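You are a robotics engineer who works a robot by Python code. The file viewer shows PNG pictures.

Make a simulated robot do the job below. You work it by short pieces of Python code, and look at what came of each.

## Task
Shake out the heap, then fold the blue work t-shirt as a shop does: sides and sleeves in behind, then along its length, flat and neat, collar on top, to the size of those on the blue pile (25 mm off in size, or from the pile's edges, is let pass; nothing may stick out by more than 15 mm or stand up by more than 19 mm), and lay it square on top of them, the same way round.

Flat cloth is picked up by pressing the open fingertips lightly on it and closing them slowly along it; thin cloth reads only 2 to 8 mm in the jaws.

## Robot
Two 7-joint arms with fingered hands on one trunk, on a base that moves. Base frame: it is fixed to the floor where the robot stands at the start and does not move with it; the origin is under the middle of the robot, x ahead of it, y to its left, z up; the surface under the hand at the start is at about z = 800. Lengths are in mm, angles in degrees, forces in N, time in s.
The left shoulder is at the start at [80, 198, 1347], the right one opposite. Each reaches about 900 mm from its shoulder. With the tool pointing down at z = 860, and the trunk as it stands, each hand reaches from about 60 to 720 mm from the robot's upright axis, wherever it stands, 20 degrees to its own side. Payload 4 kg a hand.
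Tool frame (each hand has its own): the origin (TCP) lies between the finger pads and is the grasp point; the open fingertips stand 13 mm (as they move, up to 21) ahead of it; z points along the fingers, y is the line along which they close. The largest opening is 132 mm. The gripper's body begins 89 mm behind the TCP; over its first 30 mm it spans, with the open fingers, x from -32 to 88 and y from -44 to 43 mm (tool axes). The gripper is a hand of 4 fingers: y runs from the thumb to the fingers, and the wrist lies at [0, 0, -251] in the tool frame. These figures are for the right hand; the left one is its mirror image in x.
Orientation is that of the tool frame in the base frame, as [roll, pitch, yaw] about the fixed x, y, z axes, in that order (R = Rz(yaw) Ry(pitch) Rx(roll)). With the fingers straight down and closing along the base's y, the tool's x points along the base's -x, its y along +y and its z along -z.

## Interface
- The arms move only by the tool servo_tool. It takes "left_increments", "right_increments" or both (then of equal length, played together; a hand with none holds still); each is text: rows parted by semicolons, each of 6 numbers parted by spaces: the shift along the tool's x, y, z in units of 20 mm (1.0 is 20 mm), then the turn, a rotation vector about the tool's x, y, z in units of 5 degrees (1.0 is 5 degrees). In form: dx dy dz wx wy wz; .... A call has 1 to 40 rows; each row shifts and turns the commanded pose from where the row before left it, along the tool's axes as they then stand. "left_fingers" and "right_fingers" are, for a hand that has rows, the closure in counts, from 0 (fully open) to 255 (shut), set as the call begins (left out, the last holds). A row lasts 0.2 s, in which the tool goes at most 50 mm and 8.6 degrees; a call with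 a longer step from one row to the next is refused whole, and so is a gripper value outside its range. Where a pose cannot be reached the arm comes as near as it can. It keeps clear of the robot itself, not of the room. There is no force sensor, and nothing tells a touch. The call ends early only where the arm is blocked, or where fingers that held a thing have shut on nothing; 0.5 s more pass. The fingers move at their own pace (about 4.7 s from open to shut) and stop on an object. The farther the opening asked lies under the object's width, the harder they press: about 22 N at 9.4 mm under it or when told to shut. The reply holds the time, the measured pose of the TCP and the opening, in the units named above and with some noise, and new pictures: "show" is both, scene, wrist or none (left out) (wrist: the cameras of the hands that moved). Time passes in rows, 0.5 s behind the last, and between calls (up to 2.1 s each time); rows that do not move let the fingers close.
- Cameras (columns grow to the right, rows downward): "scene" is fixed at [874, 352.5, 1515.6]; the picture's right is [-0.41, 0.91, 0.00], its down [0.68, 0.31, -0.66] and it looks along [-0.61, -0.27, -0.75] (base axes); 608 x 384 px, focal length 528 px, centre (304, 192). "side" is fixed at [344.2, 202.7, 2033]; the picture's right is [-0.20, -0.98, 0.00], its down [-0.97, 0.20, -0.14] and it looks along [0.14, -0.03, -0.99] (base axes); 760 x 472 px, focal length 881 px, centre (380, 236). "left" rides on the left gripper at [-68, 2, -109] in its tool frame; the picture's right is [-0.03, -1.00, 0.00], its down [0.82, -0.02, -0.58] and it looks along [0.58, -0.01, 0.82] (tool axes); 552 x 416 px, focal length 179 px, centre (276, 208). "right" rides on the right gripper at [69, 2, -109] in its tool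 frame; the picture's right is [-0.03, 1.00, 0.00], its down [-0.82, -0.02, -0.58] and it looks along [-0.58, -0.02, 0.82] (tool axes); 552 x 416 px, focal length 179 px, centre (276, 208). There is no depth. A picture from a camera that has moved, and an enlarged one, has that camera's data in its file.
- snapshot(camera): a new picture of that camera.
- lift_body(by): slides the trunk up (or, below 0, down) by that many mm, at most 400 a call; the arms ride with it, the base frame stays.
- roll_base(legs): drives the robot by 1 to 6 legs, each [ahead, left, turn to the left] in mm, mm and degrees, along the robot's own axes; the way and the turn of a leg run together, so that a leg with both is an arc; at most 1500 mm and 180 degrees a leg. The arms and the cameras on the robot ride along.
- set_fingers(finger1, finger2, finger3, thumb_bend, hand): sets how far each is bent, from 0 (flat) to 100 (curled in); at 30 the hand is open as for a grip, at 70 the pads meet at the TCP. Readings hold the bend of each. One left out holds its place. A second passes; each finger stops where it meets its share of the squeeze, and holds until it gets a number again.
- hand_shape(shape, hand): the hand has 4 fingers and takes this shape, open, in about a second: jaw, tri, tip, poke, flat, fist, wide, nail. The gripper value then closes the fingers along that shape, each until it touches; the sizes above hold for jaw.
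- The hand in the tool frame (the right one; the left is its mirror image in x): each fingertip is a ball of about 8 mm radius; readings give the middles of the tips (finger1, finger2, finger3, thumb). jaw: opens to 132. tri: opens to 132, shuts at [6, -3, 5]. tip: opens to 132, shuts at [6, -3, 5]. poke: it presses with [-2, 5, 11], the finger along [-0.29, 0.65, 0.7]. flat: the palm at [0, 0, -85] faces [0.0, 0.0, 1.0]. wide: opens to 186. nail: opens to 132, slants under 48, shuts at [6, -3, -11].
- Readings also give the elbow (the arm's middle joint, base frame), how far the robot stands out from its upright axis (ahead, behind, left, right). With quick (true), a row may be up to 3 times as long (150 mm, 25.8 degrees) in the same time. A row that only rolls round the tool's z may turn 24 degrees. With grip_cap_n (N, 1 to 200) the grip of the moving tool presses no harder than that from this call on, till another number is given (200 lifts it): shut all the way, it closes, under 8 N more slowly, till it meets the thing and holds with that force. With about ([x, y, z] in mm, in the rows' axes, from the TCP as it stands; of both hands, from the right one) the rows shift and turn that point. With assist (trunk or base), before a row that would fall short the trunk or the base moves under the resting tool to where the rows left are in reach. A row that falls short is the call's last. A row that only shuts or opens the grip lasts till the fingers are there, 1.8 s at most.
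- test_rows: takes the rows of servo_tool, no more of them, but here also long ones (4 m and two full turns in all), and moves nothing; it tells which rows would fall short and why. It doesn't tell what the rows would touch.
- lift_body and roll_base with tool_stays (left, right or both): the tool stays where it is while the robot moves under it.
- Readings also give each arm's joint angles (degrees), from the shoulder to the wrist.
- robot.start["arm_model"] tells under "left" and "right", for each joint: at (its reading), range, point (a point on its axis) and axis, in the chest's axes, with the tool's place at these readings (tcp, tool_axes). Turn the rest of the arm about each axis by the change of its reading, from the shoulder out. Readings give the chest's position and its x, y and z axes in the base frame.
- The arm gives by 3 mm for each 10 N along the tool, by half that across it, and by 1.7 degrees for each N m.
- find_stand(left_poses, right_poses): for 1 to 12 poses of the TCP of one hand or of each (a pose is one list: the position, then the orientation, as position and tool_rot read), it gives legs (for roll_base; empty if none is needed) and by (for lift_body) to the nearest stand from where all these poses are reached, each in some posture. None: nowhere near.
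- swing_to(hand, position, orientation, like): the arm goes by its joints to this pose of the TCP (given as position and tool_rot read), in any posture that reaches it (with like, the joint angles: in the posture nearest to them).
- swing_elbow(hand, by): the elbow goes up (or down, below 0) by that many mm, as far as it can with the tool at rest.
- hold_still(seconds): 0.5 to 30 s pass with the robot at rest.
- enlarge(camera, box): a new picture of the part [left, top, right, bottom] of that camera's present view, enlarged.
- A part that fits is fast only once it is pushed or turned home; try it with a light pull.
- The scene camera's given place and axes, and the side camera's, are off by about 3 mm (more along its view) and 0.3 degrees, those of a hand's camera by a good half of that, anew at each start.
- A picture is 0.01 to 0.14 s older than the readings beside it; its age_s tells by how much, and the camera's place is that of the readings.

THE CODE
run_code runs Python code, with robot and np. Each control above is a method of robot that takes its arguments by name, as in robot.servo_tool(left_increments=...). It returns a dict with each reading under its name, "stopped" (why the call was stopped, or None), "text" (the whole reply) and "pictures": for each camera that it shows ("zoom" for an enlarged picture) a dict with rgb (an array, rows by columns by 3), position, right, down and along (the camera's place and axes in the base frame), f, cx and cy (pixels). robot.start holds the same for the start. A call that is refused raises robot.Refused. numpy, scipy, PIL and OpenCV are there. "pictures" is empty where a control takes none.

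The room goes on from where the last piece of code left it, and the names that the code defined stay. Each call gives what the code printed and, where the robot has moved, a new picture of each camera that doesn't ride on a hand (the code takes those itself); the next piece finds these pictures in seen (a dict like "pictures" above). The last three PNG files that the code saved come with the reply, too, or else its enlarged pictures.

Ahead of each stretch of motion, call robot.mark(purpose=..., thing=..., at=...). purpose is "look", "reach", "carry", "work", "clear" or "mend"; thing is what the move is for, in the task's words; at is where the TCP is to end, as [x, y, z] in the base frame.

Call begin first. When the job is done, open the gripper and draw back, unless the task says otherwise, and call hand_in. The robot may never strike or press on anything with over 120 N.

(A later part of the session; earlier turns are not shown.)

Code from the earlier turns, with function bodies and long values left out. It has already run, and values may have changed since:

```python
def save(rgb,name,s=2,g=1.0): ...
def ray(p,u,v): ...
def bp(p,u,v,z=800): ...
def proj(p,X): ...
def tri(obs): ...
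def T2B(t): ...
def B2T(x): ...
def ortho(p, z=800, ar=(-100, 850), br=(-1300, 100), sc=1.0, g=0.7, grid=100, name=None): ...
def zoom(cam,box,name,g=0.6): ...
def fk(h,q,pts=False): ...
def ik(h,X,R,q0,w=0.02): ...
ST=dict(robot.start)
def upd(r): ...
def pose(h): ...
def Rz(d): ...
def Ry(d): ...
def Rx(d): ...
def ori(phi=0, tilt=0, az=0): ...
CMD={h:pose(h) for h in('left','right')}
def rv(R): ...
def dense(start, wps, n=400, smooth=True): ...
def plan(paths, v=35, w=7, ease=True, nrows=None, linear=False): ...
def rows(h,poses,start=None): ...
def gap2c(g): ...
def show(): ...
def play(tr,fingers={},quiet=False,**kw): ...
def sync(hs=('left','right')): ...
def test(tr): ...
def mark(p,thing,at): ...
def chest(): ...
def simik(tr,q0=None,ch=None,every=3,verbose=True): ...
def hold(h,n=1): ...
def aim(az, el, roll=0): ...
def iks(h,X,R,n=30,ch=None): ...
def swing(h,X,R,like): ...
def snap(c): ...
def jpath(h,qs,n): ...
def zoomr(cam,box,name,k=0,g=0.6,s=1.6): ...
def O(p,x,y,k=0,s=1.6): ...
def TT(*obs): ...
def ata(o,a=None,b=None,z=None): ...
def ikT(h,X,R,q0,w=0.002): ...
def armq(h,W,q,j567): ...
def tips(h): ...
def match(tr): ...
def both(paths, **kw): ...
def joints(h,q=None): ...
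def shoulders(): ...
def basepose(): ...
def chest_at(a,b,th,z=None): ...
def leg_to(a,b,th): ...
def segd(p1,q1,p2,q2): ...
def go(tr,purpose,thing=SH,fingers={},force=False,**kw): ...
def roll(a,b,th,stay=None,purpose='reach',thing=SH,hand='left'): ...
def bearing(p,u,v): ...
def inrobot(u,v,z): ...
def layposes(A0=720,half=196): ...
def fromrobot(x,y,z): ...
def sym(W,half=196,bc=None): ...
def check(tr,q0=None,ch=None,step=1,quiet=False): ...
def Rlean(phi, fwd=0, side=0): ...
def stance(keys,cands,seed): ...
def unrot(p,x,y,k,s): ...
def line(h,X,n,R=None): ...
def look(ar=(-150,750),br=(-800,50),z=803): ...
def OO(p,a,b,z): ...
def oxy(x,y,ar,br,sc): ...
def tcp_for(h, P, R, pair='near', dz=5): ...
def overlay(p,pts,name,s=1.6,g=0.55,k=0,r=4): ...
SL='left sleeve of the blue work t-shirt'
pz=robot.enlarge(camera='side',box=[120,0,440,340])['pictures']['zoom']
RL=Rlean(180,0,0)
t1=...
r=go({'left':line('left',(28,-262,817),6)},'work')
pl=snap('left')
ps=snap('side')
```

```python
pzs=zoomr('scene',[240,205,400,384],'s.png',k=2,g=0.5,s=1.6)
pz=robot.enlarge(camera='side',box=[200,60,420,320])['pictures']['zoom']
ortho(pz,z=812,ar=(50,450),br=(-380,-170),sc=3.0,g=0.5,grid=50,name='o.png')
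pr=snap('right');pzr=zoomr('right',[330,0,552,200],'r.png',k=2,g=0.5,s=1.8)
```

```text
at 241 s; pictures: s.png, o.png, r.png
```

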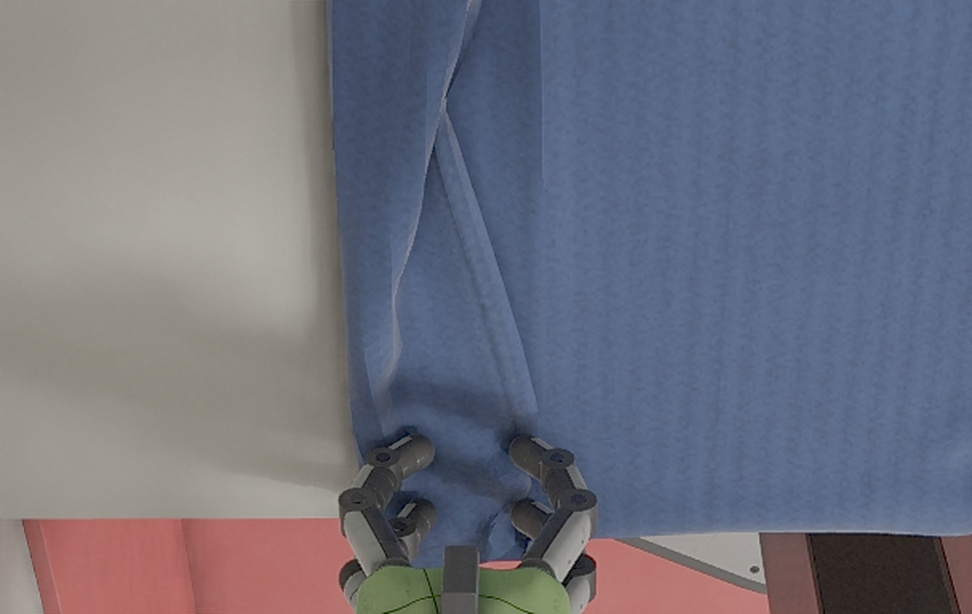

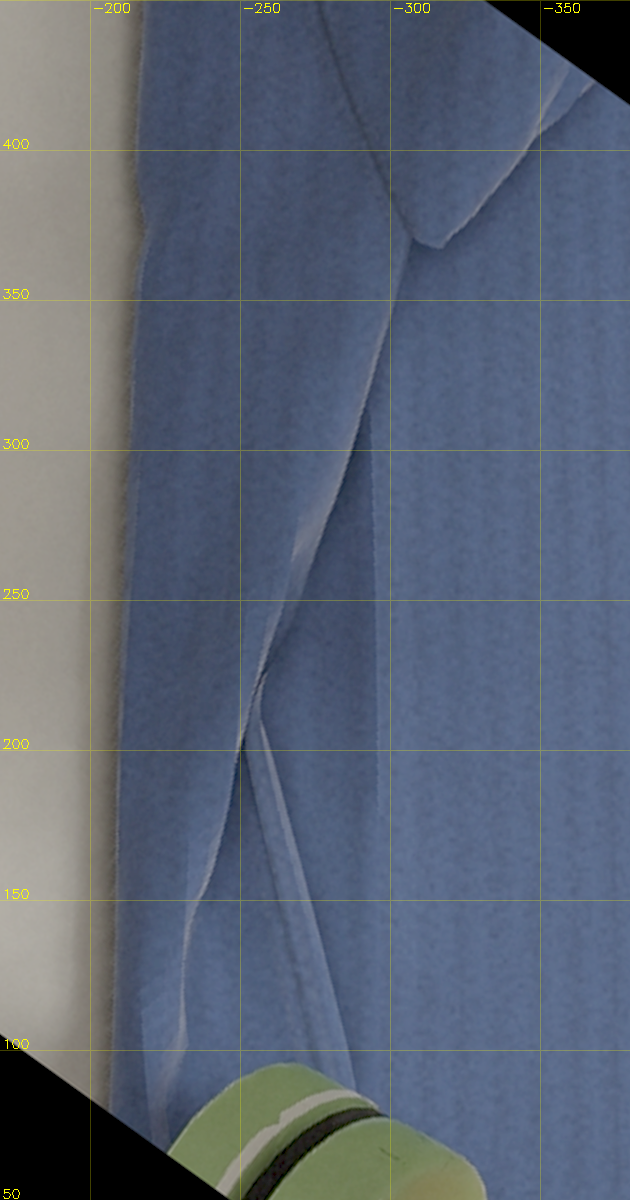

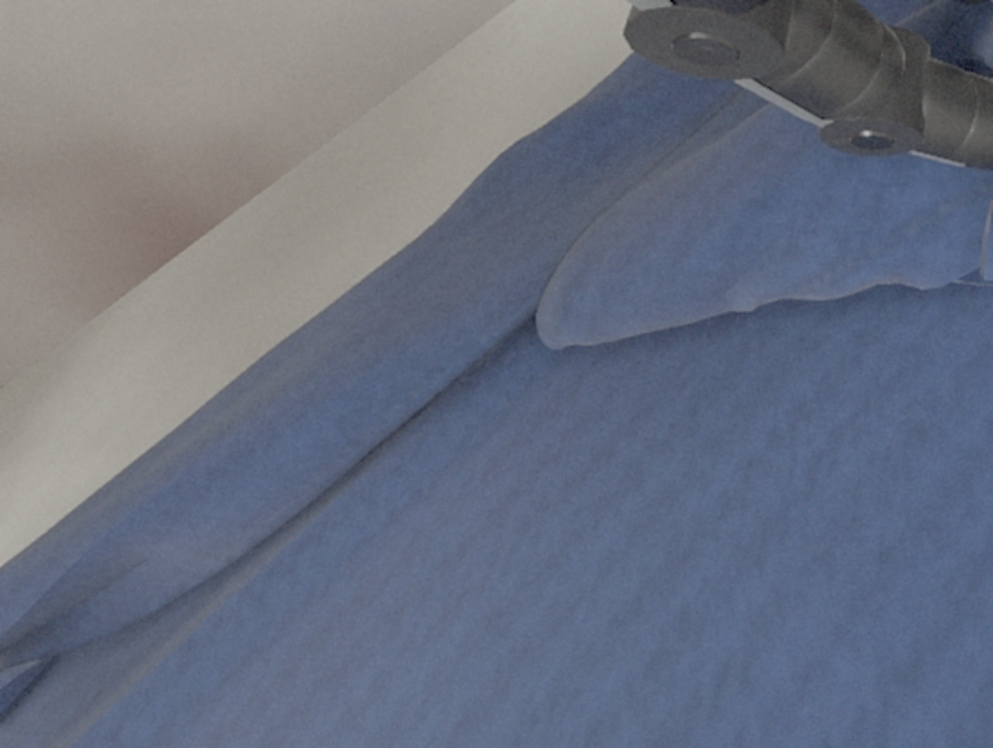

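```python
r=go(plan({'left':[((27,-266,836),RL),((20,-292,850),Rlean(180,8,0))]},v=14,w=5,ease=False),'reach')
pzl=zoomr('left',[200,90,350,240],'l0.png',k=2,g=0.6,s=1.8)
pzs=robot.enlarge(camera='scene',box=[270,195,380,285])['pictures']['zoom']
ortho(pzl,z=815,ar=(-60,90),br=(-350,-190),sc=6.0,g=0.6,grid=20,name='l.png')
ortho(pzs,z=815,ar=(-60,90),br=(-350,-190),sc=6.0,g=0.5,grid=20,name='s.png')
```

```text
left end q [ -60.  -16.   47.   73.   41. -118.  -54.] {'err': 0, 'j2': -16, 'marg': 41, 'wb': -264, 'zmin': 1081, 'body': 227}
arms apart 246 OK
t 242.7 rows 4
left [  18.3 -291.4  849.8] err [-1.7  0.6 -0.2] 0.2 deg gap 35.3 q [-60.8, -16.6, 48.0, 72.5, 40.2, -117.9, -54.3]
right [ 491.7 -390.2  847.4] err [-0.3  0.8 -0.6] 0.4 deg gap 0.0 q [66.2, 38.7, 17.0, 26.4, 62.1, -111.6, -103.2]
at 243 s; pictures: scene, side, l0.png, l.png, s.png
```

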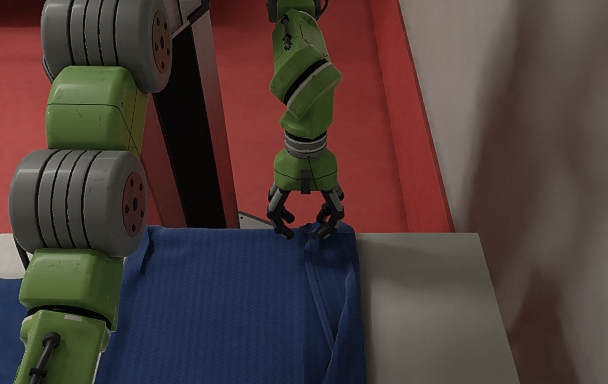

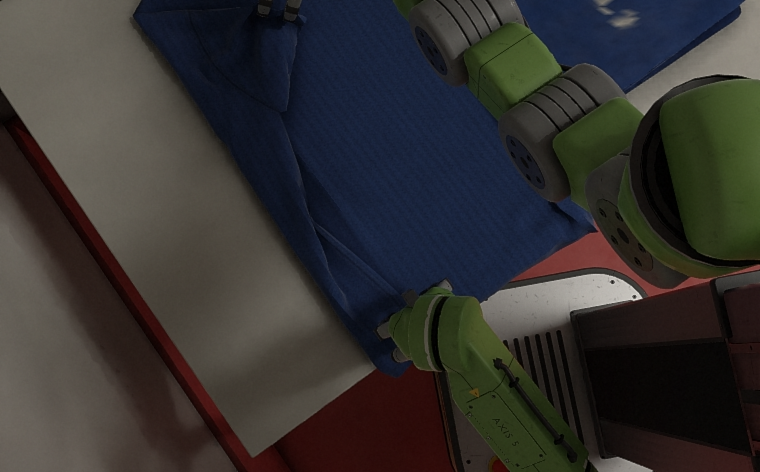

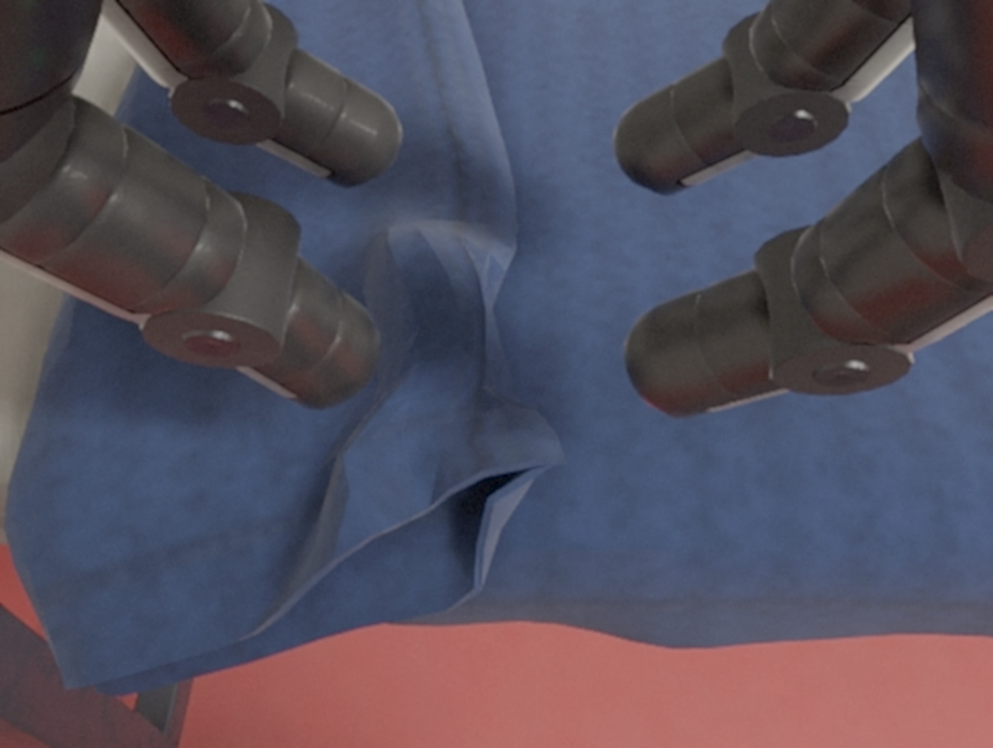

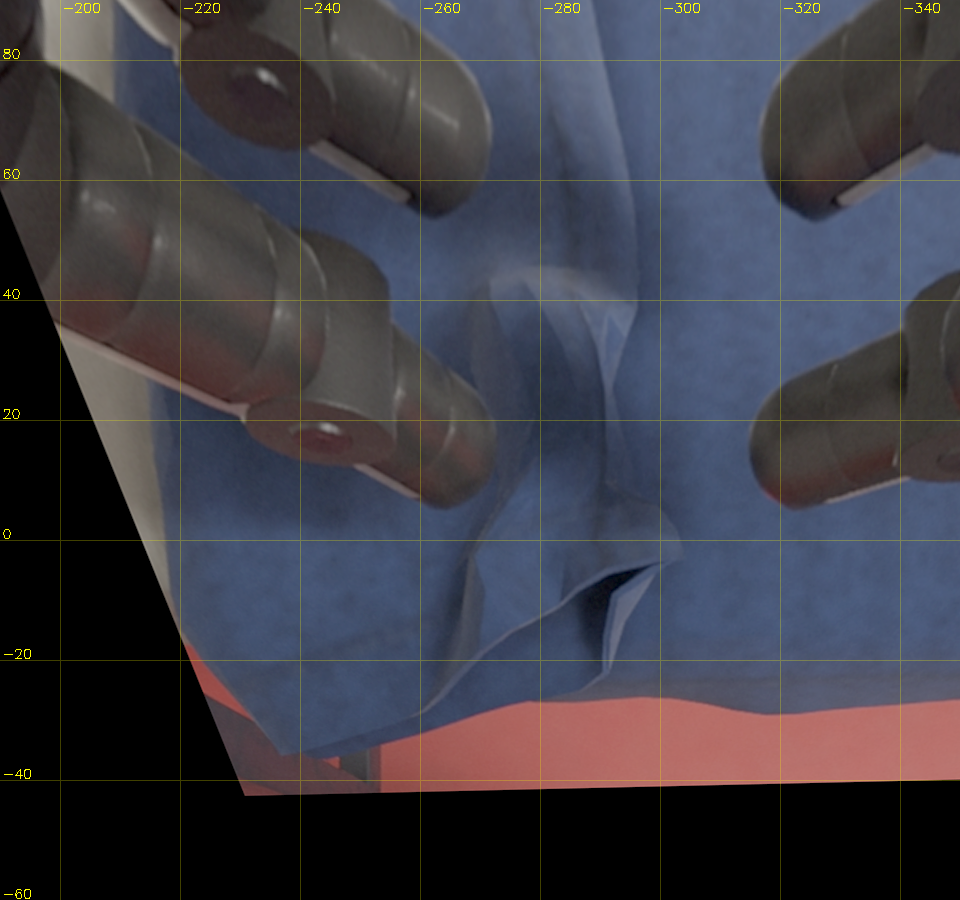

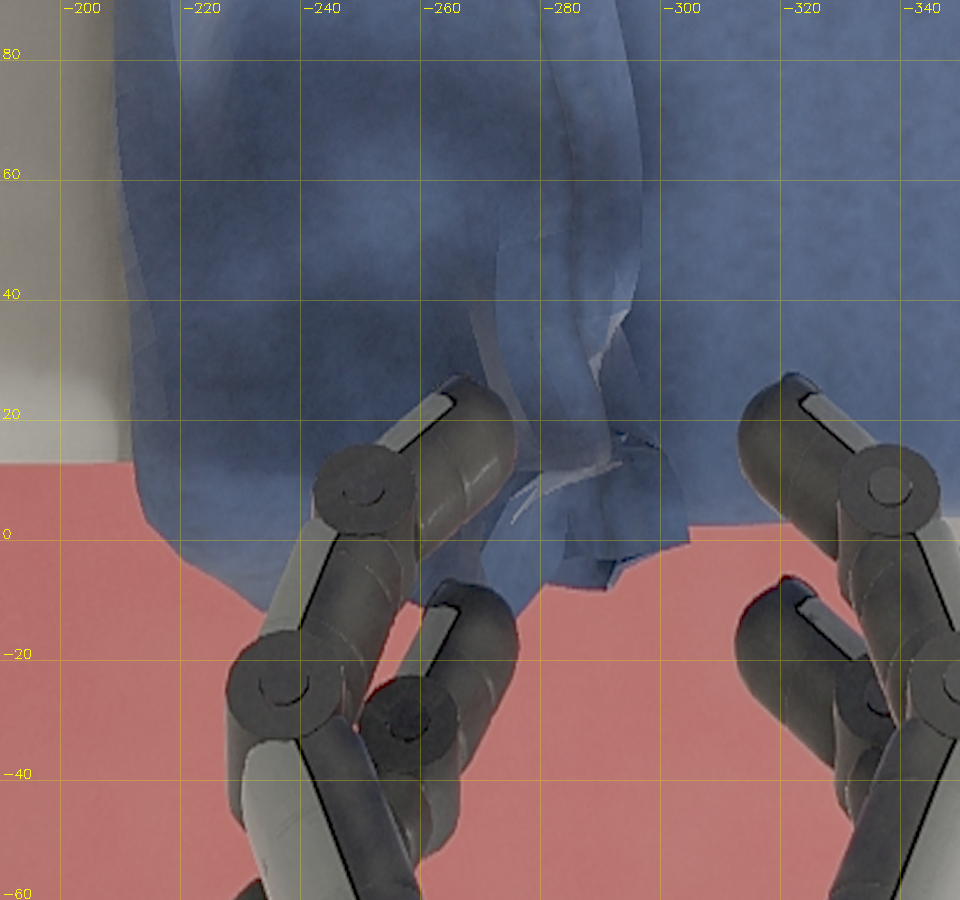

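```python
Rc=Rlean(180,28,0)
Xc=tcp_for('left',(2,-291,815),Rc);print(Xc)
r=go(plan({'left':[(Xc+[0,0,3],Rc)]},v=10,w=6,ease=False),'reach')
r=go({'left':line('left',Xc,8)},'reach',fingers={'left':255})
pzl=zoomr('left',[200,90,350,240],'l0.png',k=2,g=0.6,s=1.8)
r=go(plan({'left':[(tcp_for('left',(-8,-300,842),Rc),Rc),(tcp_for('left',(-28,-308,848),Rc),Rc)]},v=12,w=6,ease=False),'work')
pl=snap('left');save(pl['rgb'],'l.png',1.6,0.7)
ps=snap('side');ortho(ps,z=808,ar=(-100,700),br=(-700,-50),sc=1.4,g=0.5,grid=50,name='o.png')
```

```text
[  15.5 -291.   827.9]
left end q [-59. -29.  38.  89.  27. -84. -72.] {'err': 0, 'j2': -29, 'marg': 47, 'wb': -291, 'zmin': 1079, 'body': 231}
arms apart 260 OK
t 243.8 rows 4
left [  13.7 -290.3  830.7] err [-1.9  0.7 -0.2] 0.2 deg gap 35.3 q [-59.2, -28.9, 38.3, 89.8, 27.4, -84.6, -71.5]
right [ 491.5 -390.2  847.8] err [-0.5  0.8 -0.2] 0.4 deg gap 0.0 q [66.2, 38.8, 16.9, 26.4, 62.1, -111.5, -103.3]
left end q [-59. -28.  38.  89.  27. -84. -72.] {'err': 0, 'j2': -28, 'marg': 48, 'wb': -291, 'zmin': 10000, 'body': 252}
arms apart 311 OK
t 248.1 rows 8
left [  14.2 -290.4  828.1] err [-1.4  0.6  0.2] 0.2 deg gap 0.0 q [-59.2, -28.7, 38.0, 89.6, 27.2, -84.1, -71.6]
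right [ 491.8 -390.1  847.4] err [-0.2  0.9 -0.6] 0.4 deg gap 0.0 q [66.2, 38.8, 16.9, 26.4, 62.1, -111.5, -103.3]
left end q [-62. -36.  42.  98.  28. -90. -66.] {'err': 0, 'j2': -36, 'marg': 45, 'wb': -293, 'zmin': 10000, 'body': 253}
arms apart 299 OK
t 249.7 rows 5
left [ -16.3 -307.1  860.6] err [-1.9  0.9 -0.3] 0.2 deg gap 0.0 q [-62.3, -36.5, 42.2, 97.7, 27.7, -89.6, -66.1]
right [ 491.5 -390.2  847.7] err [-0.5  0.8 -0.3] 0.4 deg gap 0.0 q [66.2, 38.8, 16.8, 26.3, 62.1, -111.5, -103.3]
at 250 s; pictures: scene, side, l0.png, l.png, o.png
```

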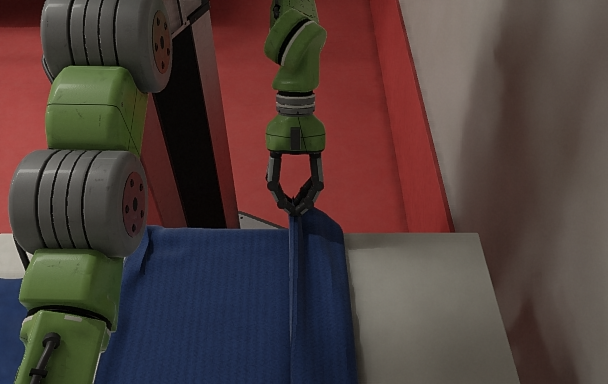

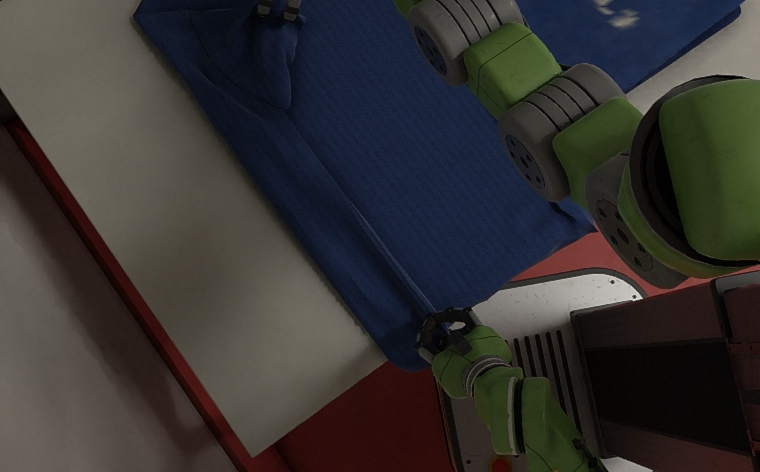

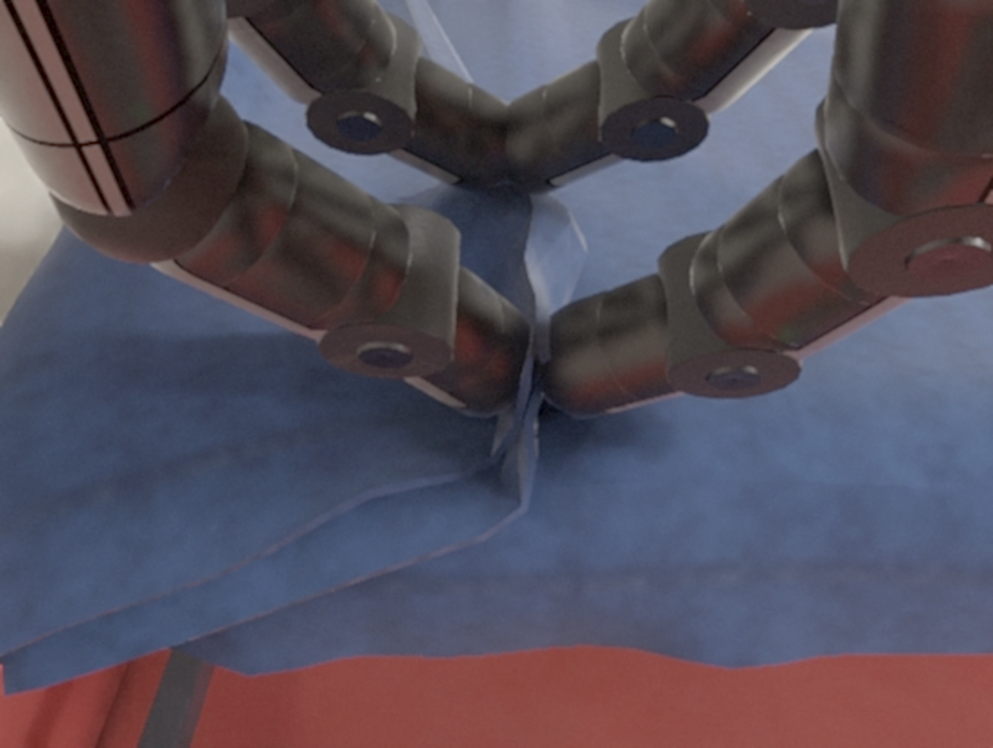

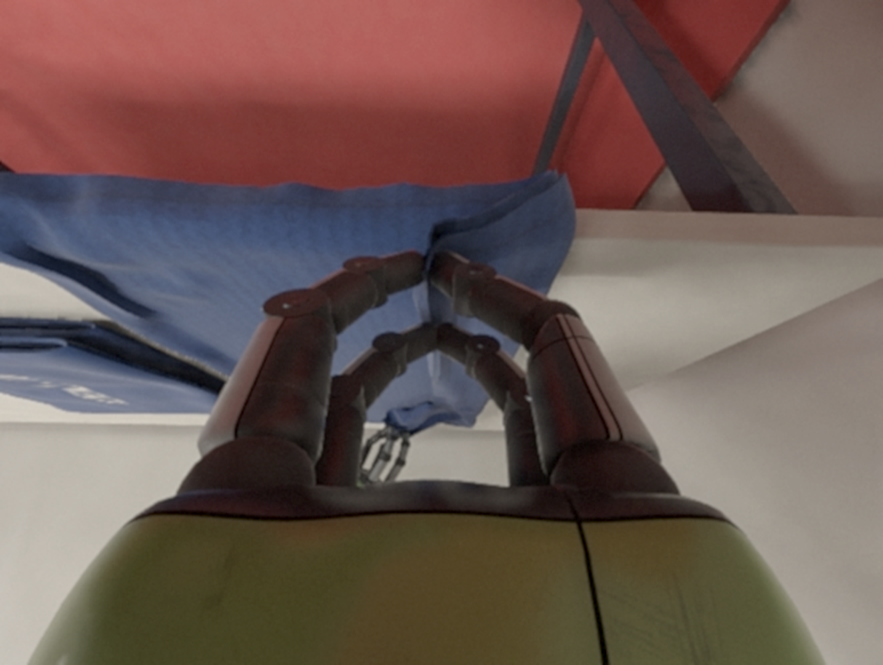

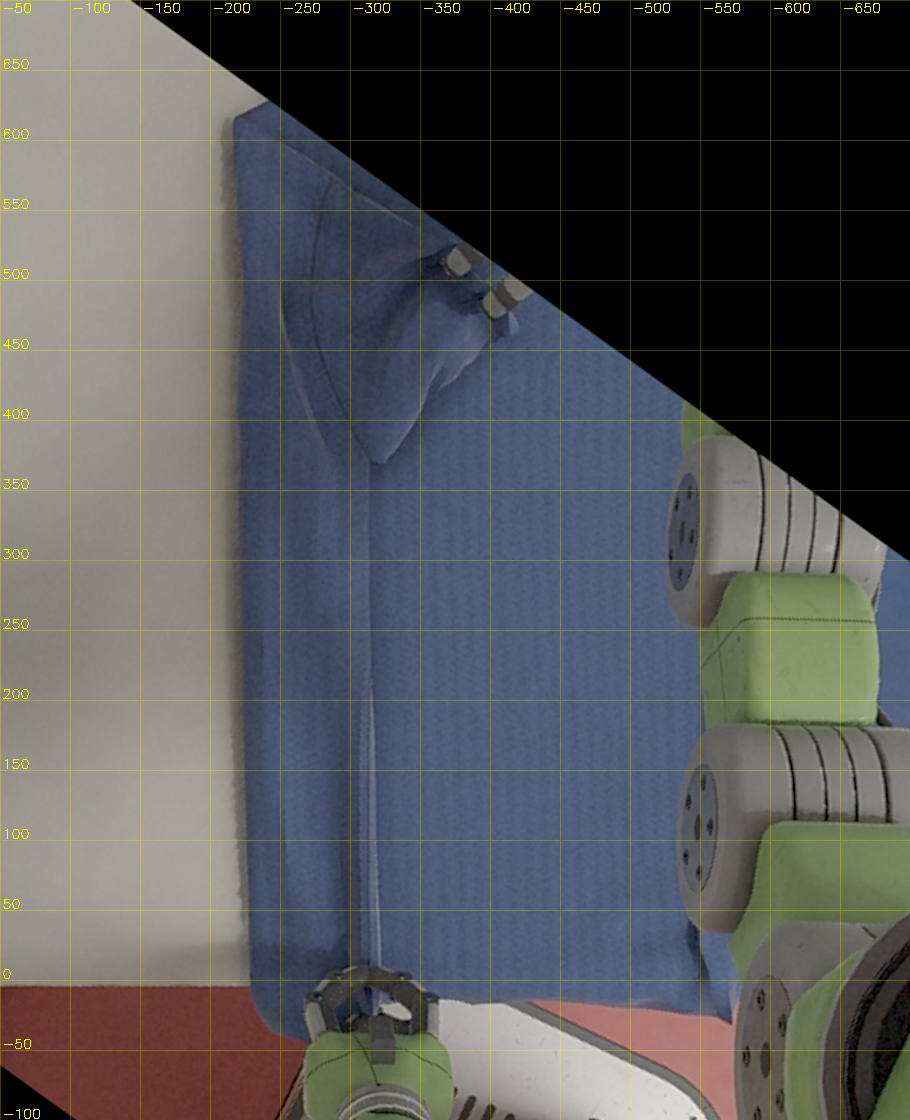

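```python
Rc2=Rlean(180,24,14);Rs=Rlean(45,-8,22)
tr=plan({'left':[(tcp_for('left',(-24,-298,820),Rc2),Rc2)],'right':[((496,-383,834),Rs)]},v=9,w=4,ease=False)
r=go(tr,'work')
tr={'left':line('left',CMD['left'][0]+[-2,-6,5],6),'right':line('right',(502,-390,842),6,Rlean(45,-8,14))}
r=go(tr,'clear',fingers={'left':gap2c(34),'right':gap2c(40)})
tr=plan({'left':[((-22,-318,850),Rlean(180,22,8)),((-15,-335,885),Rlean(180,16,0))],'right':[((512,-408,862),Rlean(42,-4,10)),((505,-440,925),Rlean(30,5,5))]},v=20,w=5)
r=go(tr,'clear')
pl=snap('left');save(pl['rgb'],'l.png',1.6,0.7)
pr=snap('right');save(pr['rgb'],'r.png',1.6,0.55)
ps=snap('side');ortho(ps,z=808,ar=(-100,700),br=(-700,-50),sc=1.4,g=0.5,grid=50,name='o.png')
```

```text
left end q [-72. -31.  39.  90.  11. -91. -58.] {'err': 0, 'j2': -35, 'marg': 35, 'wb': -301, 'zmin': 10000, 'body': 245}
right end q [  63.   43.   12.   25.   56. -107. -104.] {'err': 0, 'j2': 40, 'marg': 42, 'wb': -383, 'zmin': 1065, 'body': 353}
arms apart 286 OK
t 251.3 rows 4
left [ -11.3 -300.7  831. ] err [-1.7  0.2 -0.5] 0.2 deg gap 0.0 q [-72.6, -31.2, 39.7, 90.5, 10.8, -91.4, -57.6]
right [ 495.5 -382.2  833.5] err [-0.5  0.8 -0.5] 0.3 deg gap 0.0 q [63.7, 42.7, 12.1, 24.9, 56.0, -106.9, -104.0]
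left end q [-73. -31.  40.  91.  11. -93. -56.] {'err': 0, 'j2': -31, 'marg': 34, 'wb': -302, 'zmin': 10000, 'body': 239}
right end q [  61.   43.   14.   25.   49. -109.  -98.] {'err': 0, 'j2': 42, 'marg': 44, 'wb': -384, 'zmin': 1068, 'body': 359}
arms apart 281 OK
t 253.3 rows 6
left [ -13.2 -306.7  836.4] err [-1.6  0.2 -0.1] 0.3 deg gap 35.6 q [-73.8, -31.8, 40.4, 91.3, 11.1, -92.7, -56.0]
right [ 501.8 -389.2  841.6] err [-0.2  0.8 -0.4] 0.3 deg gap 41.0 q [61.2, 42.7, 14.2, 25.3, 49.6, -108.8, -98.6]
left end q [ -68.  -31.   53.   88.   37. -114.  -50.] {'err': 0, 'j2': -34, 'marg': 34, 'wb': -307, 'zmin': 10000, 'body': 239}
right end q [  62.   17.   43.   45.   47. -123.  -73.] {'err': 0, 'j2': 17, 'marg': 41, 'wb': -393, 'zmin': 1088, 'body': 297}
arms apart 191 OK
t 255.4 rows 8
left [ -16.7 -334.4  885. ] err [-1.7  0.6  0. ] 0.3 deg gap 35.6 q [-67.8, -29.3, 48.4, 91.3, 37.8, -115.6, -48.7]
right [ 504.3 -439.4  924.3] err [-0.7  0.6 -0.7] 0.2 deg gap 40.7 q [62.0, 16.7, 43.5, 44.1, 47.3, -122.7, -73.8]
at 255 s; pictures: scene, side, l.png, r.png, o.png
```

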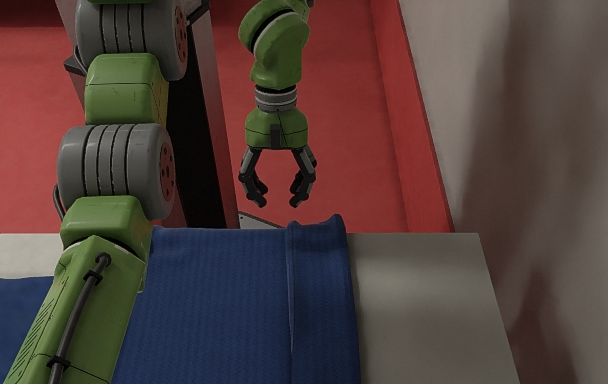

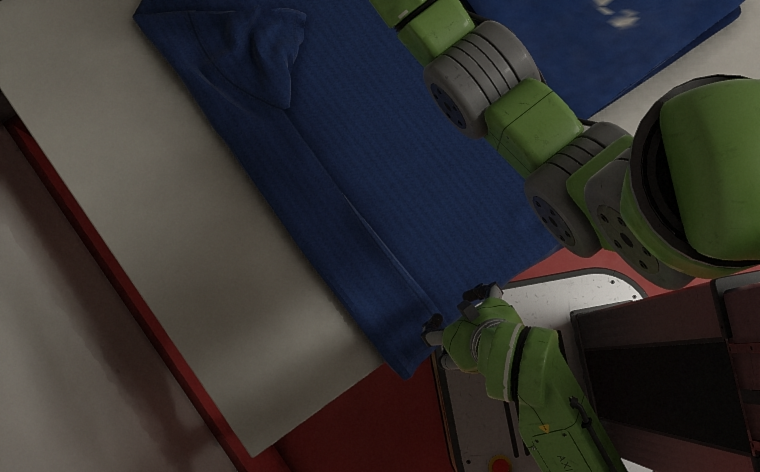

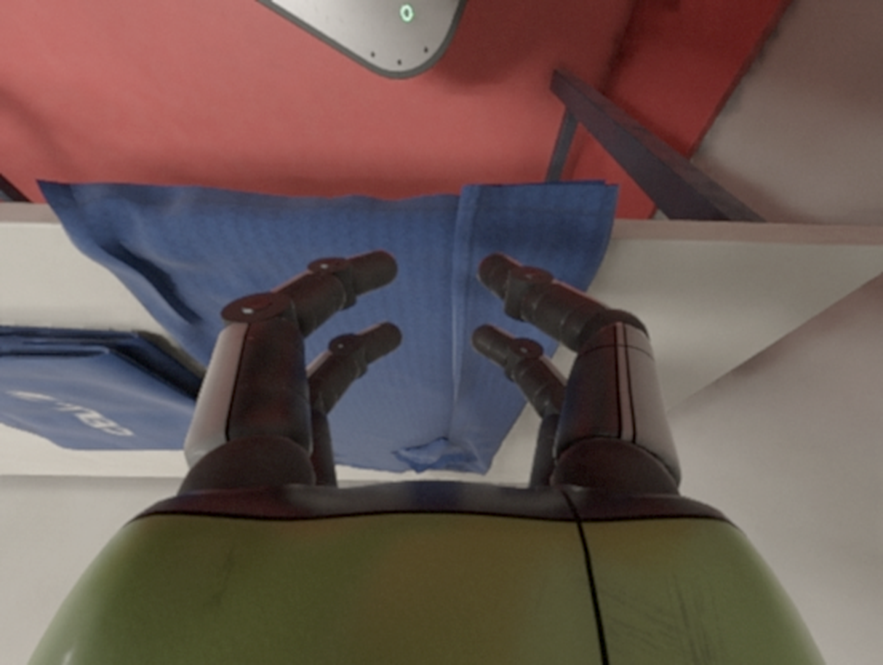

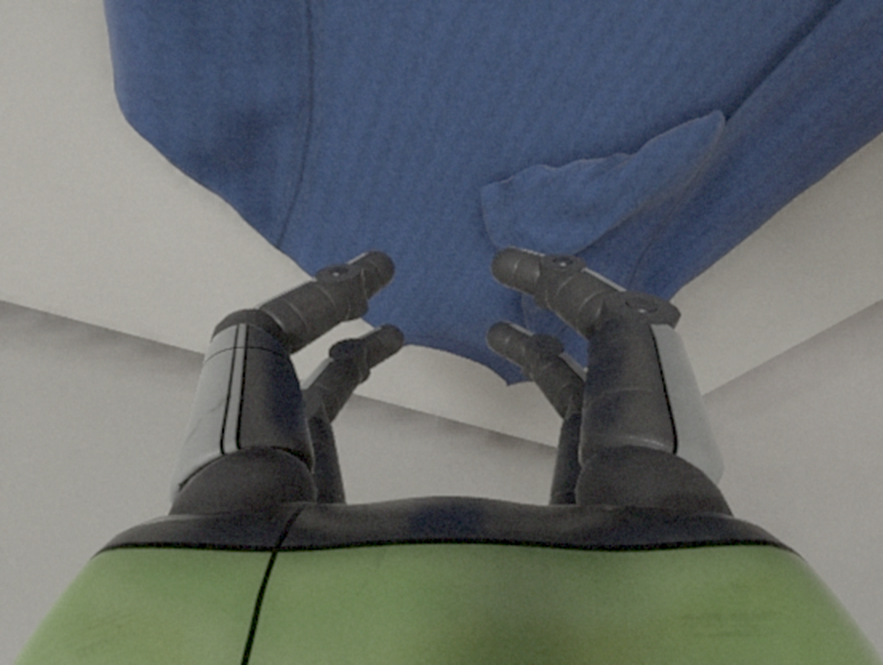

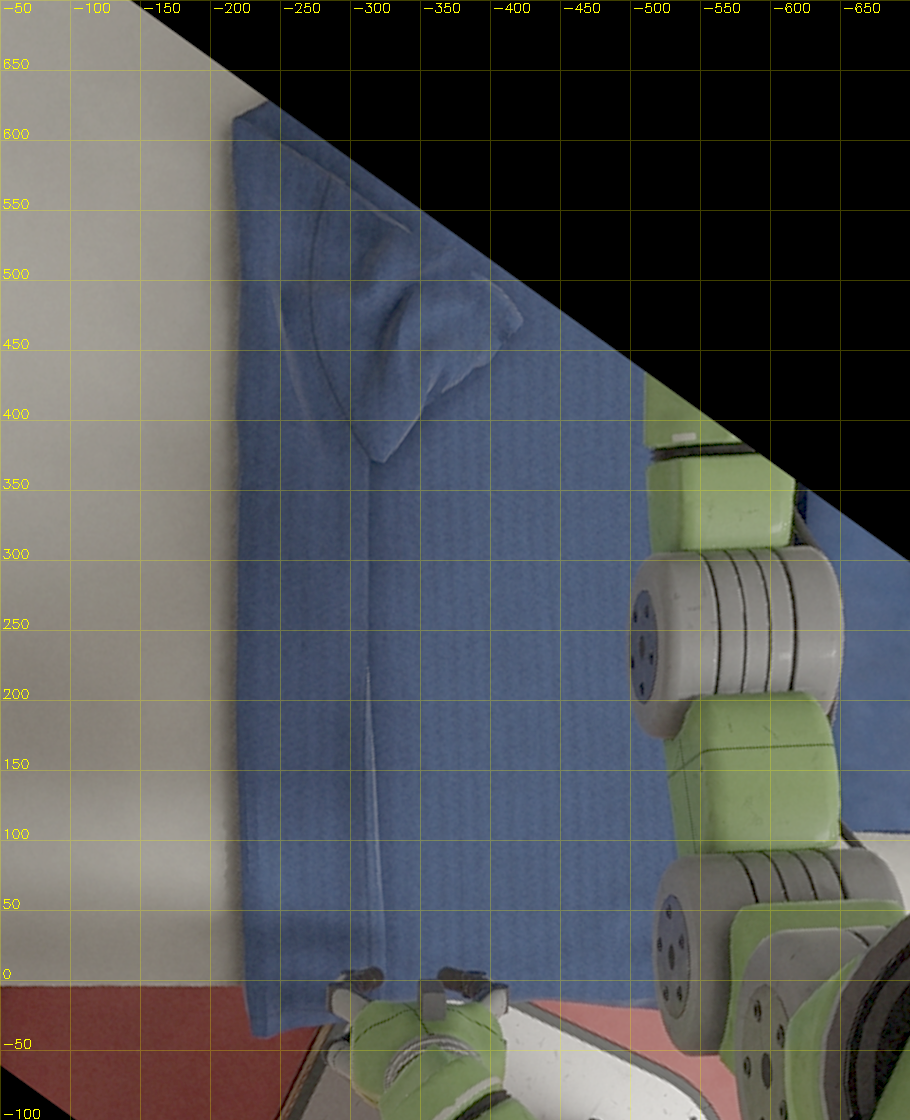

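```python
pzl=zoomr('left',[225,255,325,310],'l.png',k=2,g=0.6,s=1.8)
ortho(pr,z=808,ar=(250,760),br=(-720,-150),sc=1.8,g=0.55,grid=50,name='r.png')
pz=robot.enlarge(camera='side',box=[120,0,340,170])['pictures']['zoom']
ortho(pz,z=815,ar=(330,680),br=(-470,-170),sc=3.0,g=0.5,grid=50,name='o.png')
```

```text
at 255 s; pictures: l.png, r.png, o.png
```

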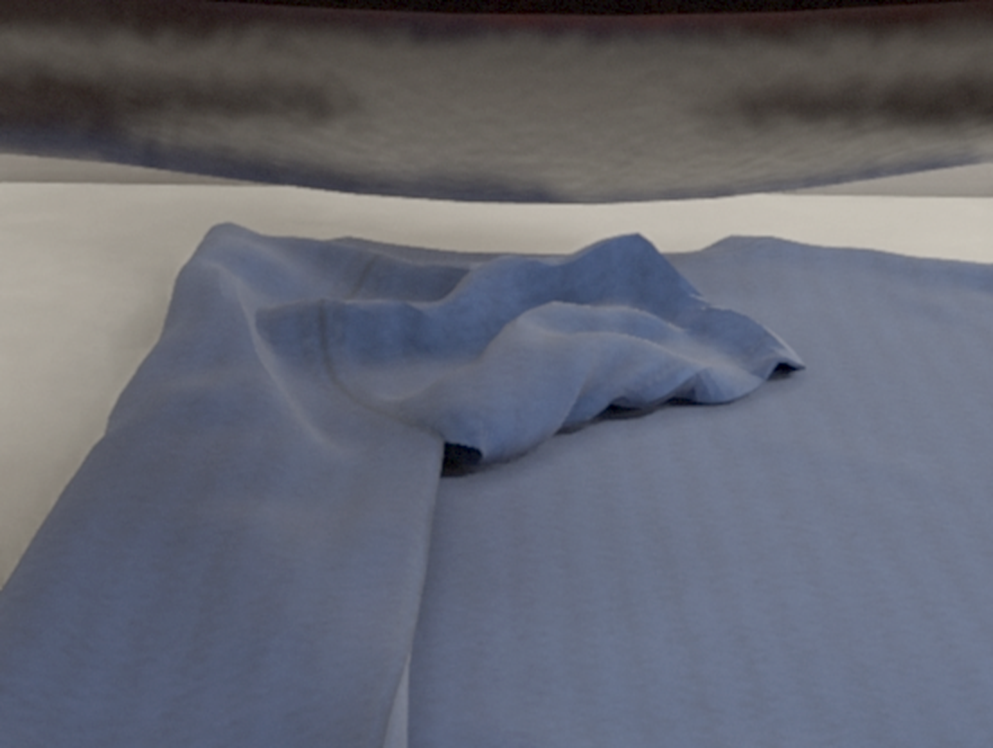

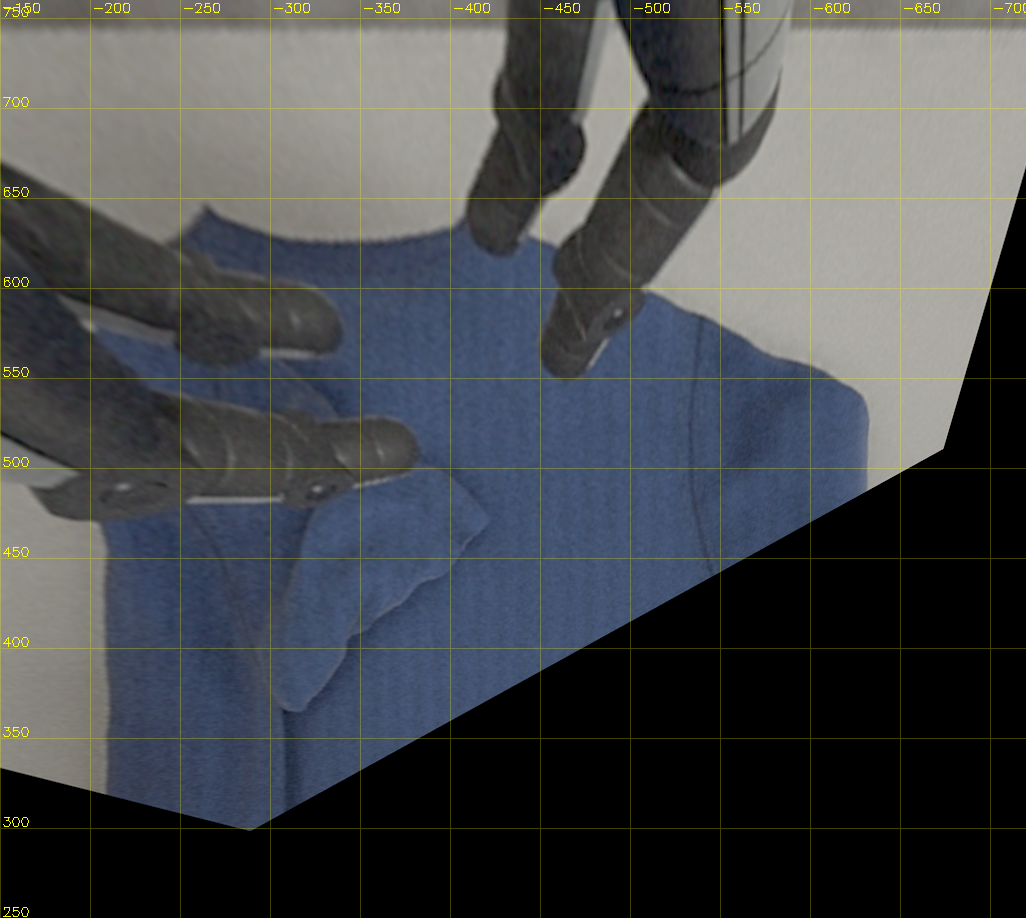

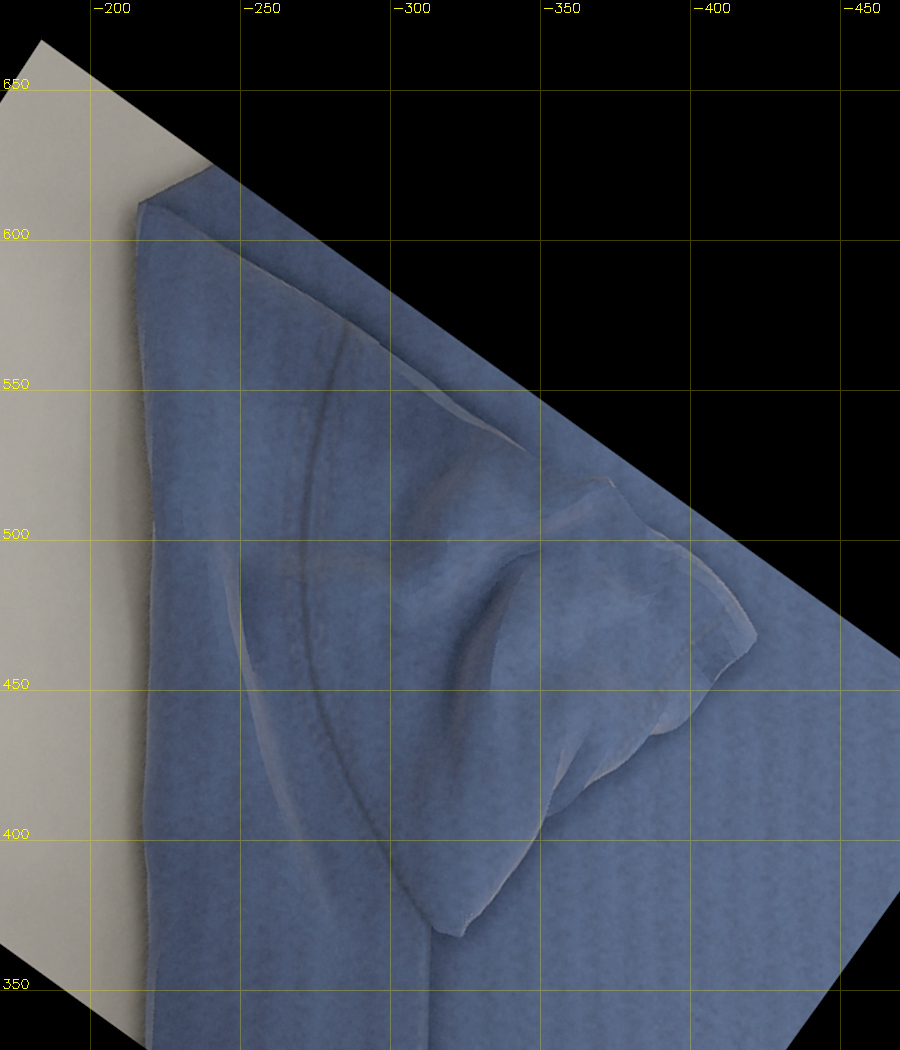

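```python
for nm,x,y,a in [('peak',635,235,508),('ridge',560,305,450),('ridge2',560,335,420),('corner',800,368,470),('lowcorner',483,455,368),('armpit',443,440,370),('shoulder',222,224,610),('collarR',740,237,650),('bump',330,302,490),('flap',250,500,310)]:
    print(nm,ata(O(pzl,x,y,2,1.8),a=a))
print(TT(OO(pz,520,-373,815),O(pzl,635,235,2,1.8)))
print(TT(OO(pz,468,-422,815),O(pzl,803,367,2,1.8)))
print(TT(OO(pz,612,-217,815),O(pzl,222,226,2,1.8)))
print(TT(OO(pz,368,-324,815),O(pzl,483,458,2,1.8)))
pzr=zoomr('right',[280,50,480,200],'r.png',k=2,g=0.5,s=1.8)
```

```text
peak [ 508.  -371.1  837.8]
ridge [ 450.  -346.9  831. ]
ridge2 [ 420.  -346.6  830.5]
corner [ 470.  -422.9  808.6]
lowcorner [ 368.  -326.1  813.6]
armpit [ 370.  -315.4  816.7]
shoulder [ 610.  -223.1  817.3]
collarR [ 650.  -420.3  807. ]
bump [ 490.  -274.4  820.7]
flap [ 310.  -271.8  821.2]
(array([ 510.6, -370.7,  837.2]), [[0.8, -0.6], [1.2, -0.0]])
(array([ 470.4, -423.4,  808.8]), [[0.5, -0.3], [0.9, 0.0]])
(array([ 612.3, -219.7,  815.8]), [[3.7, -3.9], [4.4, -0.4]])
(array([ 368.9, -325.1,  812.4]), [[1.3, -1.1], [2.1, -0.2]])
at 255 s; pictures: r.png
```

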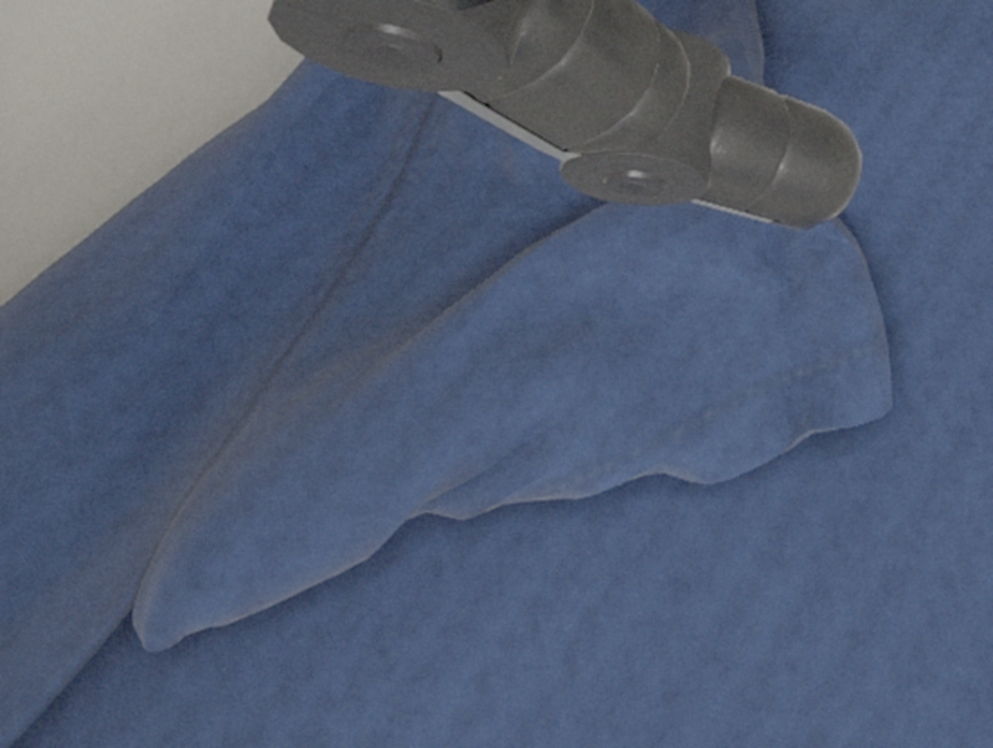

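```python
def K(h,P,R,pair='near'): return (tcp_for(h,P,R,pair),R)
kL=[K('left',(-12,-563,850),Rlean(180,22,15)),K('left',(-12,-563,804),Rlean(180,22,22)),K('left',(-12,-500,875),Rlean(180,22,5)),K('left',(-14,-428,818),Rlean(180,22,-14)),K('left',(-14,-428,818),Rlean(180,22,-14)),K('left',(-14,-428,818),Rlean(180,22,-14))]
kR=[K('right',(515,-640,880),Rlean(0,10,20),0),K('right',(515,-618,815),Rlean(0,5,25),0),K('right',(515,-495,915),Rlean(0,5,0),0),K('right',(515,-383,830),Rlean(0,5,-20),0),K('right',(490,-440,830),Rlean(0,15,25),0),K('right',(480,-290,835),Rlean(-20,15,-20),0)]
print(chest()[0],ST['trunk travel left (down, up)'])
cands=[(a,b,th,1343) for a in(-250,-225) for b in(-660,-720,-780,-840) for th in(45,55,65,75)]
seed={h:ST[h+'_joint angles'] for h in('left','right')}
stance({'left':kL,'right':kR},cands,seed)
```

```text
[ 225.2 -132.6 1347.4] [-756.0, 84.0]
[  13.  141.  168.   10.  -28. 1036.] (-225, -660, 75, 1343)
[  25.  142.  191.   12.  -23. 1046.] (-250, -660, 75, 1343)
[  26.  145.  176.   14.  -32. 1040.] (-225, -660, 65, 1343)
[  36.  152.  201.   20.  -26. 1043.] (-225, -720, 75, 1343)
[  36.  146.  200.   16.  -28. 1046.] (-250, -660, 65, 1343)
[  44.  158.  184.   17.  -37. 1046.] (-225, -660, 55, 1343)
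[  46.  153.  220.   21.  -21. 1046.] (-250, -720, 75, 1343)
[  52.  171.  207.   24.  -32. 1046.] (-225, -720, 65, 1343)
at 255 s; pictures: none, as the robot has not moved
```

```python
kR=[K('right',(515,-640,880),Rlean(0,15,20),0),K('right',(515,-618,815),Rlean(0,12,25),0),K('right',(515,-495,915),Rlean(0,15,5),0),K('right',(515,-383,830),Rlean(0,15,-10),0),K('right',(490,-440,830),Rlean(0,25,25),0),K('right',(480,-290,835),Rlean(-10,30,0),0)]
cands=[(a,b,th,z) for a in(-250,-230) for b in(-640,-700,-760) for th in(55,65,75) for z in (1343,1300)]
stance({'left':kL,'right':kR},cands,seed)
```

```text
[   0.  138.  183.   15.  -36. 1034.] (-230, -640, 55, 1343)
[   0.  133.  192.   17.  -26. 1039.] (-230, -700, 75, 1343)
[   0.  130.  165.    7.  -27. 1041.] (-230, -640, 75, 1343)
[   0.  129.  185.    9.  -23. 1041.] (-250, -640, 75, 1343)
[   0.  129.  175.   11.  -31. 1041.] (-230, -640, 65, 1343)
[   0.  128.  194.   13.  -27. 1041.] (-250, -640, 65, 1343)
[   0.  126.  199.   21.  -33. 1003.] (-230, -700, 65, 1300)
[   0.  112.  183.   15.  -37. 1007.] (-230, -640, 55, 1300)
at 255 s; pictures: none, as the robot has not moved
```

```python
def perkey(keys,st,seed):
    ch=chest_at(*st);q=seed;out=[]
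    for i in range(len(keys['left'])):
        check({h:[keys[h][i]] for h in keys},q0=q,ch=ch,quiet=True);q={h:check.q[h].copy() for h in q};W=check.W
        out.append('%d/%d/%d/%d'%(check.d,max(W[h]['err'] for h in W),min(W[h]['body'] for h in W),min(W[h]['marg'] for h in W)))
    print(st,' '.join(out))
for st in [(-230,-640,55,1343),(-230,-700,55,1343),(-230,-700,65,1343),(-230,-740,65,1343),(-230,-700,75,1343),(-230,-660,45,1343),(-230,-760,75,1343),(-225,-700,60,1320)]:
    perkey({'left':kL,'right':kR},st,seed)
```

```text
(-230, -640, 55, 1343) 137/0/191/19 185/0/183/14 194/0/248/38 352/0/247/63 297/0/247/63 272/0/247/63
(-230, -700, 55, 1343) 172/0/219/29 203/0/204/24 243/0/262/52 381/21/240/57 335/0/240/57 331/7/240/57
(-230, -700, 65, 1343) 149/0/215/25 190/0/199/20 215/0/251/46 372/4/248/57 311/0/248/57 290/0/248/57
(-230, -740, 65, 1343) 175/0/242/33 205/0/223/28 247/0/247/54 384/20/242/55 337/0/242/55 333/7/242/55
(-230, -700, 75, 1343) 133/0/209/22 184/0/192/16 184/0/238/41 333/0/248/57 292/0/248/50 265/0/248/57
(-230, -660, 45, 1343) 168/0/204/25 202/0/194/21 236/0/263/47 375/24/237/62 330/0/237/62 325/10/237/62
(-230, -760, 75, 1343) 163/0/242/33 197/0/232/27 233/0/237/51 379/14/245/55 326/0/245/55 320/0/245/55
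(-225, -700, 60, 1320) 148/0/213/27 175/0/197/22 226/0/256/49 373/4/245/52 316/0/245/52 291/0/245/52
at 255 s; pictures: none, as the robot has not moved
```

```python
r=roll(-233,-690,65,purpose='reach')
pl=snap('left');save(pl['rgb'],'l.png',1.6,0.7)
pr=snap('right');save(pr['rgb'],'r.png',1.6,0.55)
ps=snap('side');ortho(ps,z=808,ar=(-100,700),br=(-800,-150),sc=1.4,g=0.5,grid=50,name='o.png')
```

```text
leg [-190.1, -109.1, 0.3] stopped None base [-230.6 -694.8   64.5] t 257.6
left [   0.2 -556.7  885.1] err [  15.2 -221.7    0.1] 0.3 deg gap 35.6 q [-67.8, -29.3, 48.4, 91.3, 37.7, -115.6, -48.7]
right [ 521.3 -662.2  924.5] err [  16.3 -222.2   -0.5] 0.4 deg gap 40.7 q [62.0, 16.8, 43.6, 43.9, 47.4, -122.7, -73.3]
at 258 s; pictures: scene, side, l.png, r.png, o.png
```

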